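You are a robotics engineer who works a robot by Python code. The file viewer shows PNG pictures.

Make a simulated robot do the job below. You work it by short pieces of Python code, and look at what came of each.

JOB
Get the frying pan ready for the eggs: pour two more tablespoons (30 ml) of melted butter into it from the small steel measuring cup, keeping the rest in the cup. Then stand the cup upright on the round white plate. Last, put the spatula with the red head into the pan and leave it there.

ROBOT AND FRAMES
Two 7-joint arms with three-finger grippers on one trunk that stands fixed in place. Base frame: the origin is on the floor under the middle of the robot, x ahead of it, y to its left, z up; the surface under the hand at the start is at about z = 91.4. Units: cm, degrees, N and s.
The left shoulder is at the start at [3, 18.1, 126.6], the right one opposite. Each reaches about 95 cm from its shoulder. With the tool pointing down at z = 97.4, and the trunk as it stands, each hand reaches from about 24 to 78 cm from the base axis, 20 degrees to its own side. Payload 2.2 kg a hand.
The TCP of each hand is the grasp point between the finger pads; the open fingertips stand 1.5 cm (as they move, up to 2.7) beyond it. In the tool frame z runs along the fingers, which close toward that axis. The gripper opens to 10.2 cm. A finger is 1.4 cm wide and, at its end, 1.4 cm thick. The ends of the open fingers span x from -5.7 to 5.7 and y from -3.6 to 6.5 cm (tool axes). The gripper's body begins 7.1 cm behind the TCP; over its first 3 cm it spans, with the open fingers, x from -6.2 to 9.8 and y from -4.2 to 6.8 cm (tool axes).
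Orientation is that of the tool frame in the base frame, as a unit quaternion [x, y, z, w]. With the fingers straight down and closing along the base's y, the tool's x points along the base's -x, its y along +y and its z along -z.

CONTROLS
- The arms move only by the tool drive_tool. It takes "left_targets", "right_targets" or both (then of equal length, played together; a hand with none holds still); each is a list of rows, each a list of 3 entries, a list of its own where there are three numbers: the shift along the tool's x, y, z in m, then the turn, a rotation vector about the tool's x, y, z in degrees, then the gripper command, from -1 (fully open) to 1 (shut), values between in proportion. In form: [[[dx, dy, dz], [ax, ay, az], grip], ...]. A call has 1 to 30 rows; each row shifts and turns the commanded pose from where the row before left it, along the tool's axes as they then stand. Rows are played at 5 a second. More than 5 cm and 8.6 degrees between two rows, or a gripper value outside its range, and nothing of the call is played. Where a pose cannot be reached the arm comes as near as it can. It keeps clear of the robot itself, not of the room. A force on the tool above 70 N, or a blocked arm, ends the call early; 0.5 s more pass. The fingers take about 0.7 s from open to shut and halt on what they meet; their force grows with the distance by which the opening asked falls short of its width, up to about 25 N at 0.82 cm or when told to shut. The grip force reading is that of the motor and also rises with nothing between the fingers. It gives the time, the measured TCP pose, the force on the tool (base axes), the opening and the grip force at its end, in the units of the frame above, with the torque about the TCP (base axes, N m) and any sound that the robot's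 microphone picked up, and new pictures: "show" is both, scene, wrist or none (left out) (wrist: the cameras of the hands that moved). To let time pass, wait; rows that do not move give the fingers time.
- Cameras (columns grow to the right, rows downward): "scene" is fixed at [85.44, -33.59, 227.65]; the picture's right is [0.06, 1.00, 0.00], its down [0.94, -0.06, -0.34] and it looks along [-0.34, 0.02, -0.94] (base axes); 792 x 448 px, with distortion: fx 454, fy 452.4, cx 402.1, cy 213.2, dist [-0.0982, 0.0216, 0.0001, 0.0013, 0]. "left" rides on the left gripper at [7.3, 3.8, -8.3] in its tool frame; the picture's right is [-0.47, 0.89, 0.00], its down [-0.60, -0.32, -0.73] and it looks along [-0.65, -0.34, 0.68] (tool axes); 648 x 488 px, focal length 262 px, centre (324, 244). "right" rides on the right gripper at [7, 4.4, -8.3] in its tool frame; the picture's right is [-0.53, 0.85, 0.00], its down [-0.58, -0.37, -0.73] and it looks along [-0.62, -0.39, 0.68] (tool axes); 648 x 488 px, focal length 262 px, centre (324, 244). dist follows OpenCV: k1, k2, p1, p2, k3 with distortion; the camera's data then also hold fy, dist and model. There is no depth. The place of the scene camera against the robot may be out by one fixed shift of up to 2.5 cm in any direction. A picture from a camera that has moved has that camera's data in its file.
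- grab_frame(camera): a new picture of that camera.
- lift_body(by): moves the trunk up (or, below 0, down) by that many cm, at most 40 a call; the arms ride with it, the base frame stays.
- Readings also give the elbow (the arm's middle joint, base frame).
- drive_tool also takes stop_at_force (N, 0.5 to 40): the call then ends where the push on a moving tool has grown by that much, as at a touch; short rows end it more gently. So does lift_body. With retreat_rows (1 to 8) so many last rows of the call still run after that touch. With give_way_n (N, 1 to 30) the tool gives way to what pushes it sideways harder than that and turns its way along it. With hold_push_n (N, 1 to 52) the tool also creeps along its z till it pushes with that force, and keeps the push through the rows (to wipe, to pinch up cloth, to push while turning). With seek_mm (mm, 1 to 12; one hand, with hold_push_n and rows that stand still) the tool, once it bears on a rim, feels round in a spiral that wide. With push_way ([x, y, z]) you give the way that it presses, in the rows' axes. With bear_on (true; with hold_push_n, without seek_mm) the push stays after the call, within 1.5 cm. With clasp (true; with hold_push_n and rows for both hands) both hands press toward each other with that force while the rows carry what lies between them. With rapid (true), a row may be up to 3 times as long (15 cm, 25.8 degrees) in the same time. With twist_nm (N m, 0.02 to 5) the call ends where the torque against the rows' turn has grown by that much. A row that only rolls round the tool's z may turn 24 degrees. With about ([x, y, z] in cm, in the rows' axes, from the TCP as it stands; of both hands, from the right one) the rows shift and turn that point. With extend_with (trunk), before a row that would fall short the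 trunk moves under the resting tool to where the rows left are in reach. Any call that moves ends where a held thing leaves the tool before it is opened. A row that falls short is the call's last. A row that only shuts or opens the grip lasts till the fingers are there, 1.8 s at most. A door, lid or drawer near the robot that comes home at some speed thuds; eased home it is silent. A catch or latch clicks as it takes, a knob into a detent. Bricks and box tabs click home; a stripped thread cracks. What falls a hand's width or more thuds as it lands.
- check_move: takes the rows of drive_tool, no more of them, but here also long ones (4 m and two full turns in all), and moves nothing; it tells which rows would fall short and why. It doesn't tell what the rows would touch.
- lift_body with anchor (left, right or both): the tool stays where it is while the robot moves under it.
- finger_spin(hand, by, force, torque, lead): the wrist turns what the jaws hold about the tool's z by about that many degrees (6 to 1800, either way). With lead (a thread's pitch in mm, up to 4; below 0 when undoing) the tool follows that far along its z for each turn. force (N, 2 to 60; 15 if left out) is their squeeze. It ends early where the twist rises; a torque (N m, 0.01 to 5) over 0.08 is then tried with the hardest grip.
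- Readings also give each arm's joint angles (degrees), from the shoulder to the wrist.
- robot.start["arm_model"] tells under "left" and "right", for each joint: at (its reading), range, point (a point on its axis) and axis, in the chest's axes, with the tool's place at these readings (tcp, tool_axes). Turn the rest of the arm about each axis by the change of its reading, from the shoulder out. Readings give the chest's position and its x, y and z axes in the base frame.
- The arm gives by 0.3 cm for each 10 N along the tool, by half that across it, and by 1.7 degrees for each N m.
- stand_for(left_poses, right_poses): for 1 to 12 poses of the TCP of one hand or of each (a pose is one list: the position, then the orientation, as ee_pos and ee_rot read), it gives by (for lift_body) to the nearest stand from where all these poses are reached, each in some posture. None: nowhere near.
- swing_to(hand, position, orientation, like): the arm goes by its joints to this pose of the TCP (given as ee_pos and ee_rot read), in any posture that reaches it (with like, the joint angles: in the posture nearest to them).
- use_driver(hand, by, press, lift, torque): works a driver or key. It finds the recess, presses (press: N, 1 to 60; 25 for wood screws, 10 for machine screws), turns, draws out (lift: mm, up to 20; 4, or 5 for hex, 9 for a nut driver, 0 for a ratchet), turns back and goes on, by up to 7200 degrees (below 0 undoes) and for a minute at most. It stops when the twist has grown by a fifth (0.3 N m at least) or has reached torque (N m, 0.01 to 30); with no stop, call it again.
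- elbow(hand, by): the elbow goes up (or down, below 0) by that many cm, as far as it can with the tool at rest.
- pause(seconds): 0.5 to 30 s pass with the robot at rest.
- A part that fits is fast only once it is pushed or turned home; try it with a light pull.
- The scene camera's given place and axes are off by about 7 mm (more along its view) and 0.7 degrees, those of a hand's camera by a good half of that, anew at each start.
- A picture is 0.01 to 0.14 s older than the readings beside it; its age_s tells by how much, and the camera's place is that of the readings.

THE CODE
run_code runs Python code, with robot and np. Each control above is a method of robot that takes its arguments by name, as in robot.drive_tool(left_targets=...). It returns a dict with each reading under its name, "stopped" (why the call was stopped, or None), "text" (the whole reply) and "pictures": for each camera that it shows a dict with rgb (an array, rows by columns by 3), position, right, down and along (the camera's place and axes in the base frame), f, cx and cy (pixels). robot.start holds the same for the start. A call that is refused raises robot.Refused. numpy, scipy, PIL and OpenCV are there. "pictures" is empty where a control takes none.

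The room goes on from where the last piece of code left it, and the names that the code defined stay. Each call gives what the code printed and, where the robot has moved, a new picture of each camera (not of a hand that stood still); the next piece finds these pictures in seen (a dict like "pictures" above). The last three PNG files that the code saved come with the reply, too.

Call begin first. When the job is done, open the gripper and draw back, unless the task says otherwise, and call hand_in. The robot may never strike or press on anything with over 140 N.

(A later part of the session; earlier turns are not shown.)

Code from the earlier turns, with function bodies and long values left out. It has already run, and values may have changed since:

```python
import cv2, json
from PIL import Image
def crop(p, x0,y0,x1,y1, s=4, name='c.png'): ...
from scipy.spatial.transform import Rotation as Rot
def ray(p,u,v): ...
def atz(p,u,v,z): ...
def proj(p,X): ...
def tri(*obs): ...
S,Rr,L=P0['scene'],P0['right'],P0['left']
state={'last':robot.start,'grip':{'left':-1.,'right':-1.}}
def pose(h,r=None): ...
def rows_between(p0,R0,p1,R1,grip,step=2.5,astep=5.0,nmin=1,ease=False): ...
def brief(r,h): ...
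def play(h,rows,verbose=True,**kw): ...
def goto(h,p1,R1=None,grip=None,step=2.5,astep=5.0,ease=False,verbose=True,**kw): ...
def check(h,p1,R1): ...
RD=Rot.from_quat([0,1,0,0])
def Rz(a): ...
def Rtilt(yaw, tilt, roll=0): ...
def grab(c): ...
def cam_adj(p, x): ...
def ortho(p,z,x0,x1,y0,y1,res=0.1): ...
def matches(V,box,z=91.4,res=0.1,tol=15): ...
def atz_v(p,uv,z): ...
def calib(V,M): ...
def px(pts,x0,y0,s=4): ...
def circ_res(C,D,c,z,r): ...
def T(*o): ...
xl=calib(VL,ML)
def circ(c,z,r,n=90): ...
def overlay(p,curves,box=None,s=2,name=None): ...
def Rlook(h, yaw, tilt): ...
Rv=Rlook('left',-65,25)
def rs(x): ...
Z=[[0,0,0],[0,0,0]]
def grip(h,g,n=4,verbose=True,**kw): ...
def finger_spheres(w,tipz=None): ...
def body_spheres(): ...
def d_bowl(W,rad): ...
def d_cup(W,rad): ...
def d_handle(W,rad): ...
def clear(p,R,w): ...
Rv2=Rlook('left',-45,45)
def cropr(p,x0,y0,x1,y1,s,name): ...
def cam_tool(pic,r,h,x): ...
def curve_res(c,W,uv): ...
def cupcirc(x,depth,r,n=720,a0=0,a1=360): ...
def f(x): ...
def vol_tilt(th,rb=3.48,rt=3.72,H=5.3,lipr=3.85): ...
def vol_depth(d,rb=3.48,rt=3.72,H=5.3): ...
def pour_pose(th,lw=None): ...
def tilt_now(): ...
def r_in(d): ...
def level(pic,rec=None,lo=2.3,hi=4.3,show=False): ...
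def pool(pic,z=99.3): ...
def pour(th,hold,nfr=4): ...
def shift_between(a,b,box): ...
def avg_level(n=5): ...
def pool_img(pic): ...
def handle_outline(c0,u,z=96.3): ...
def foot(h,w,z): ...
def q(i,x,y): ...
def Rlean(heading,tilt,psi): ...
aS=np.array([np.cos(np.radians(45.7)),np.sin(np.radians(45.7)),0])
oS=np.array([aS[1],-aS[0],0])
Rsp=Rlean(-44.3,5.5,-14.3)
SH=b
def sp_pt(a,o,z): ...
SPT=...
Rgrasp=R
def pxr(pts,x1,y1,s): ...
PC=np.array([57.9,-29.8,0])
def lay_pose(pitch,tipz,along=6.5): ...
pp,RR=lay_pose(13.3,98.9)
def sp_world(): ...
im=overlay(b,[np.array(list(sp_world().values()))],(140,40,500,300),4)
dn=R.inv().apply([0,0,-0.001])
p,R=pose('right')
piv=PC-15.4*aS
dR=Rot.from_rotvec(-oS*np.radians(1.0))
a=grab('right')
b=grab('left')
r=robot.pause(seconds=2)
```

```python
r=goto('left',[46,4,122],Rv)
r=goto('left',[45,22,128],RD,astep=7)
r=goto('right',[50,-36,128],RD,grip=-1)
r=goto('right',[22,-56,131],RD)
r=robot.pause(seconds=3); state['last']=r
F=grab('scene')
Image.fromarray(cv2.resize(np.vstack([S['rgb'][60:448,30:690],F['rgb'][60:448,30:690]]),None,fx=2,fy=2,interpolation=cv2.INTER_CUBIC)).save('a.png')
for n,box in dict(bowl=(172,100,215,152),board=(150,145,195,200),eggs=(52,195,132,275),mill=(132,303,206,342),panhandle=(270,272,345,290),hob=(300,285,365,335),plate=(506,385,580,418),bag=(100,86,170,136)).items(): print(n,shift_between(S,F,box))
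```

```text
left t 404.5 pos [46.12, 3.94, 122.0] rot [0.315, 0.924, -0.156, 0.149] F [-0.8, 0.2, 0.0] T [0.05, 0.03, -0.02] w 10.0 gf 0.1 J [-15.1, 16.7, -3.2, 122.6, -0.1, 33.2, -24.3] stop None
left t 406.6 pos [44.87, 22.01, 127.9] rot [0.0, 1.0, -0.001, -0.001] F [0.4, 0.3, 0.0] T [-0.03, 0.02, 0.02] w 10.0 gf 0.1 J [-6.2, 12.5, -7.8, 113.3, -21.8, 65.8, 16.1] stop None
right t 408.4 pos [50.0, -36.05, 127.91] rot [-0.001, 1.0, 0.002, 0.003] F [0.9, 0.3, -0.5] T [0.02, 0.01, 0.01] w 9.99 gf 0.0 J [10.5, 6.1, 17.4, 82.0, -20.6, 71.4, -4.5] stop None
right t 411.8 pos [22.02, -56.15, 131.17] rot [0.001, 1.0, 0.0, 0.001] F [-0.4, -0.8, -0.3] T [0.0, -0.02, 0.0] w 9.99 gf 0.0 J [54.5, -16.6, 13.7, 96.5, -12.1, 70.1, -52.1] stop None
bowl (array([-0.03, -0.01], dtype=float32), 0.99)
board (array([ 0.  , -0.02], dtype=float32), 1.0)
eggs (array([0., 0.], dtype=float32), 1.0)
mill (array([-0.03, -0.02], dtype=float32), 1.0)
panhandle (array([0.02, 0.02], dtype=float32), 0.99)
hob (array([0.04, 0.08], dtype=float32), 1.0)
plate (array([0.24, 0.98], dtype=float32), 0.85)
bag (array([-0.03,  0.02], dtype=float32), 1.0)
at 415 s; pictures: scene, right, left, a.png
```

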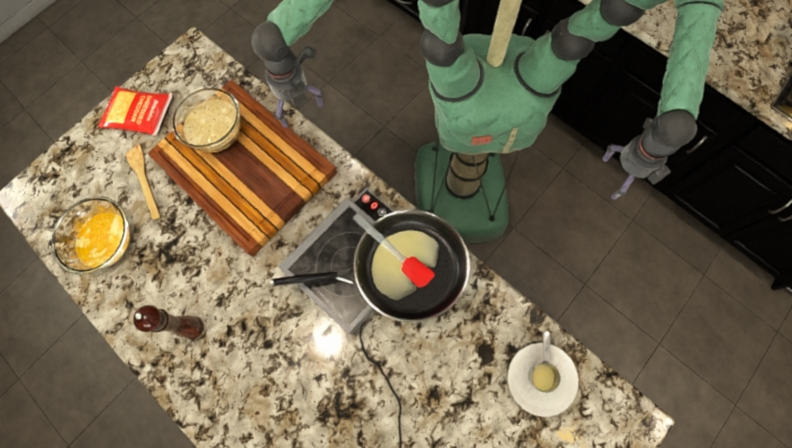

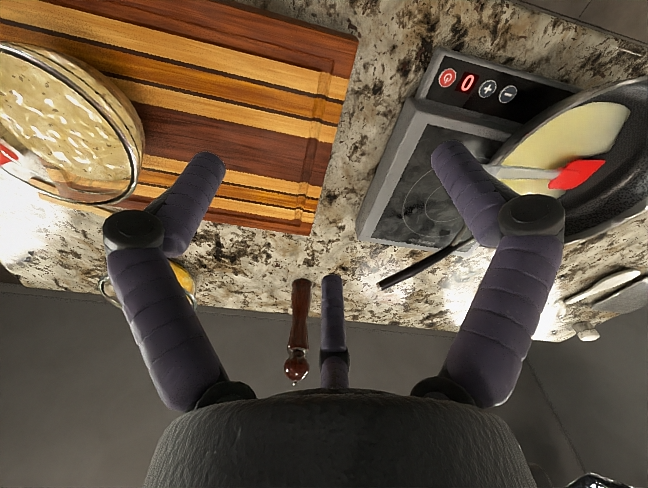

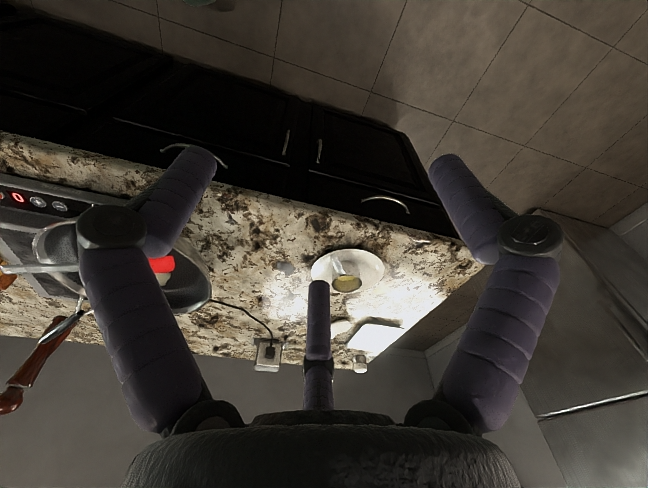

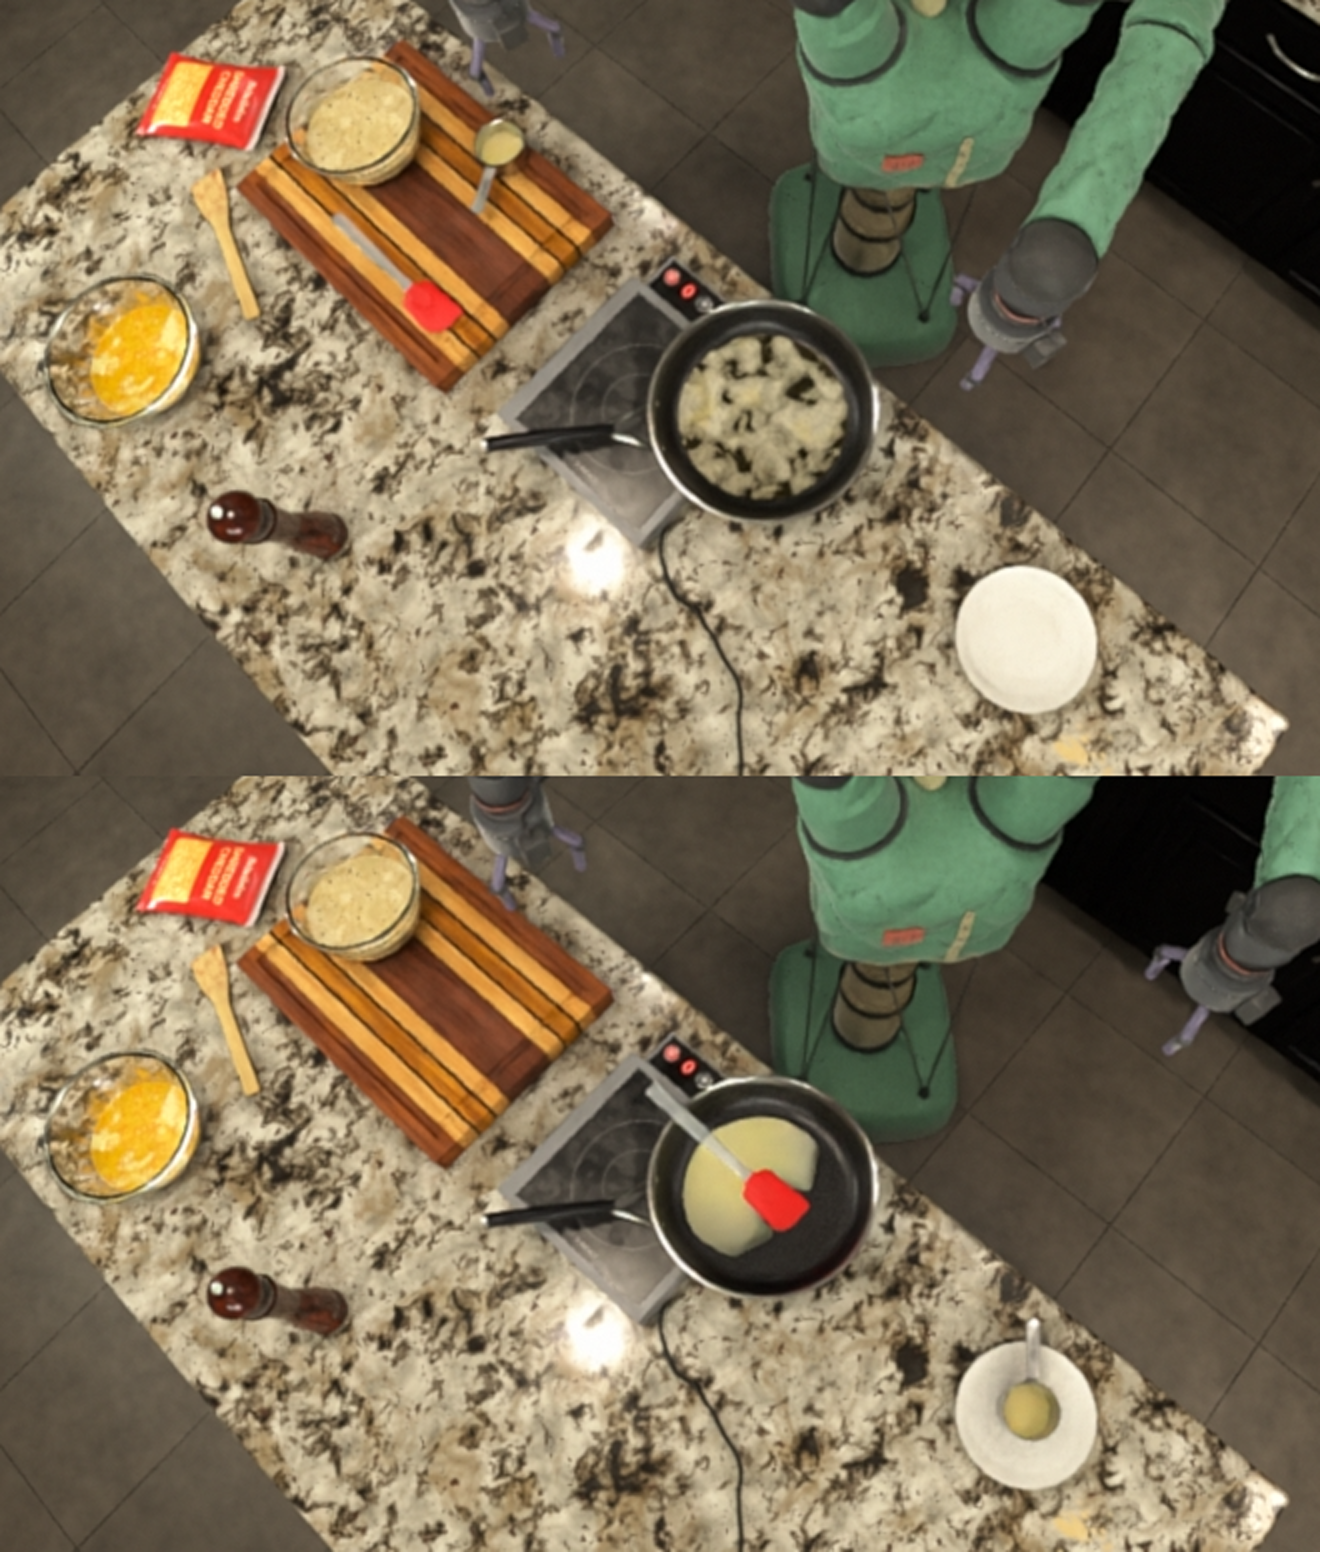

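Request:
hand_in()

```text
Handed in.
```

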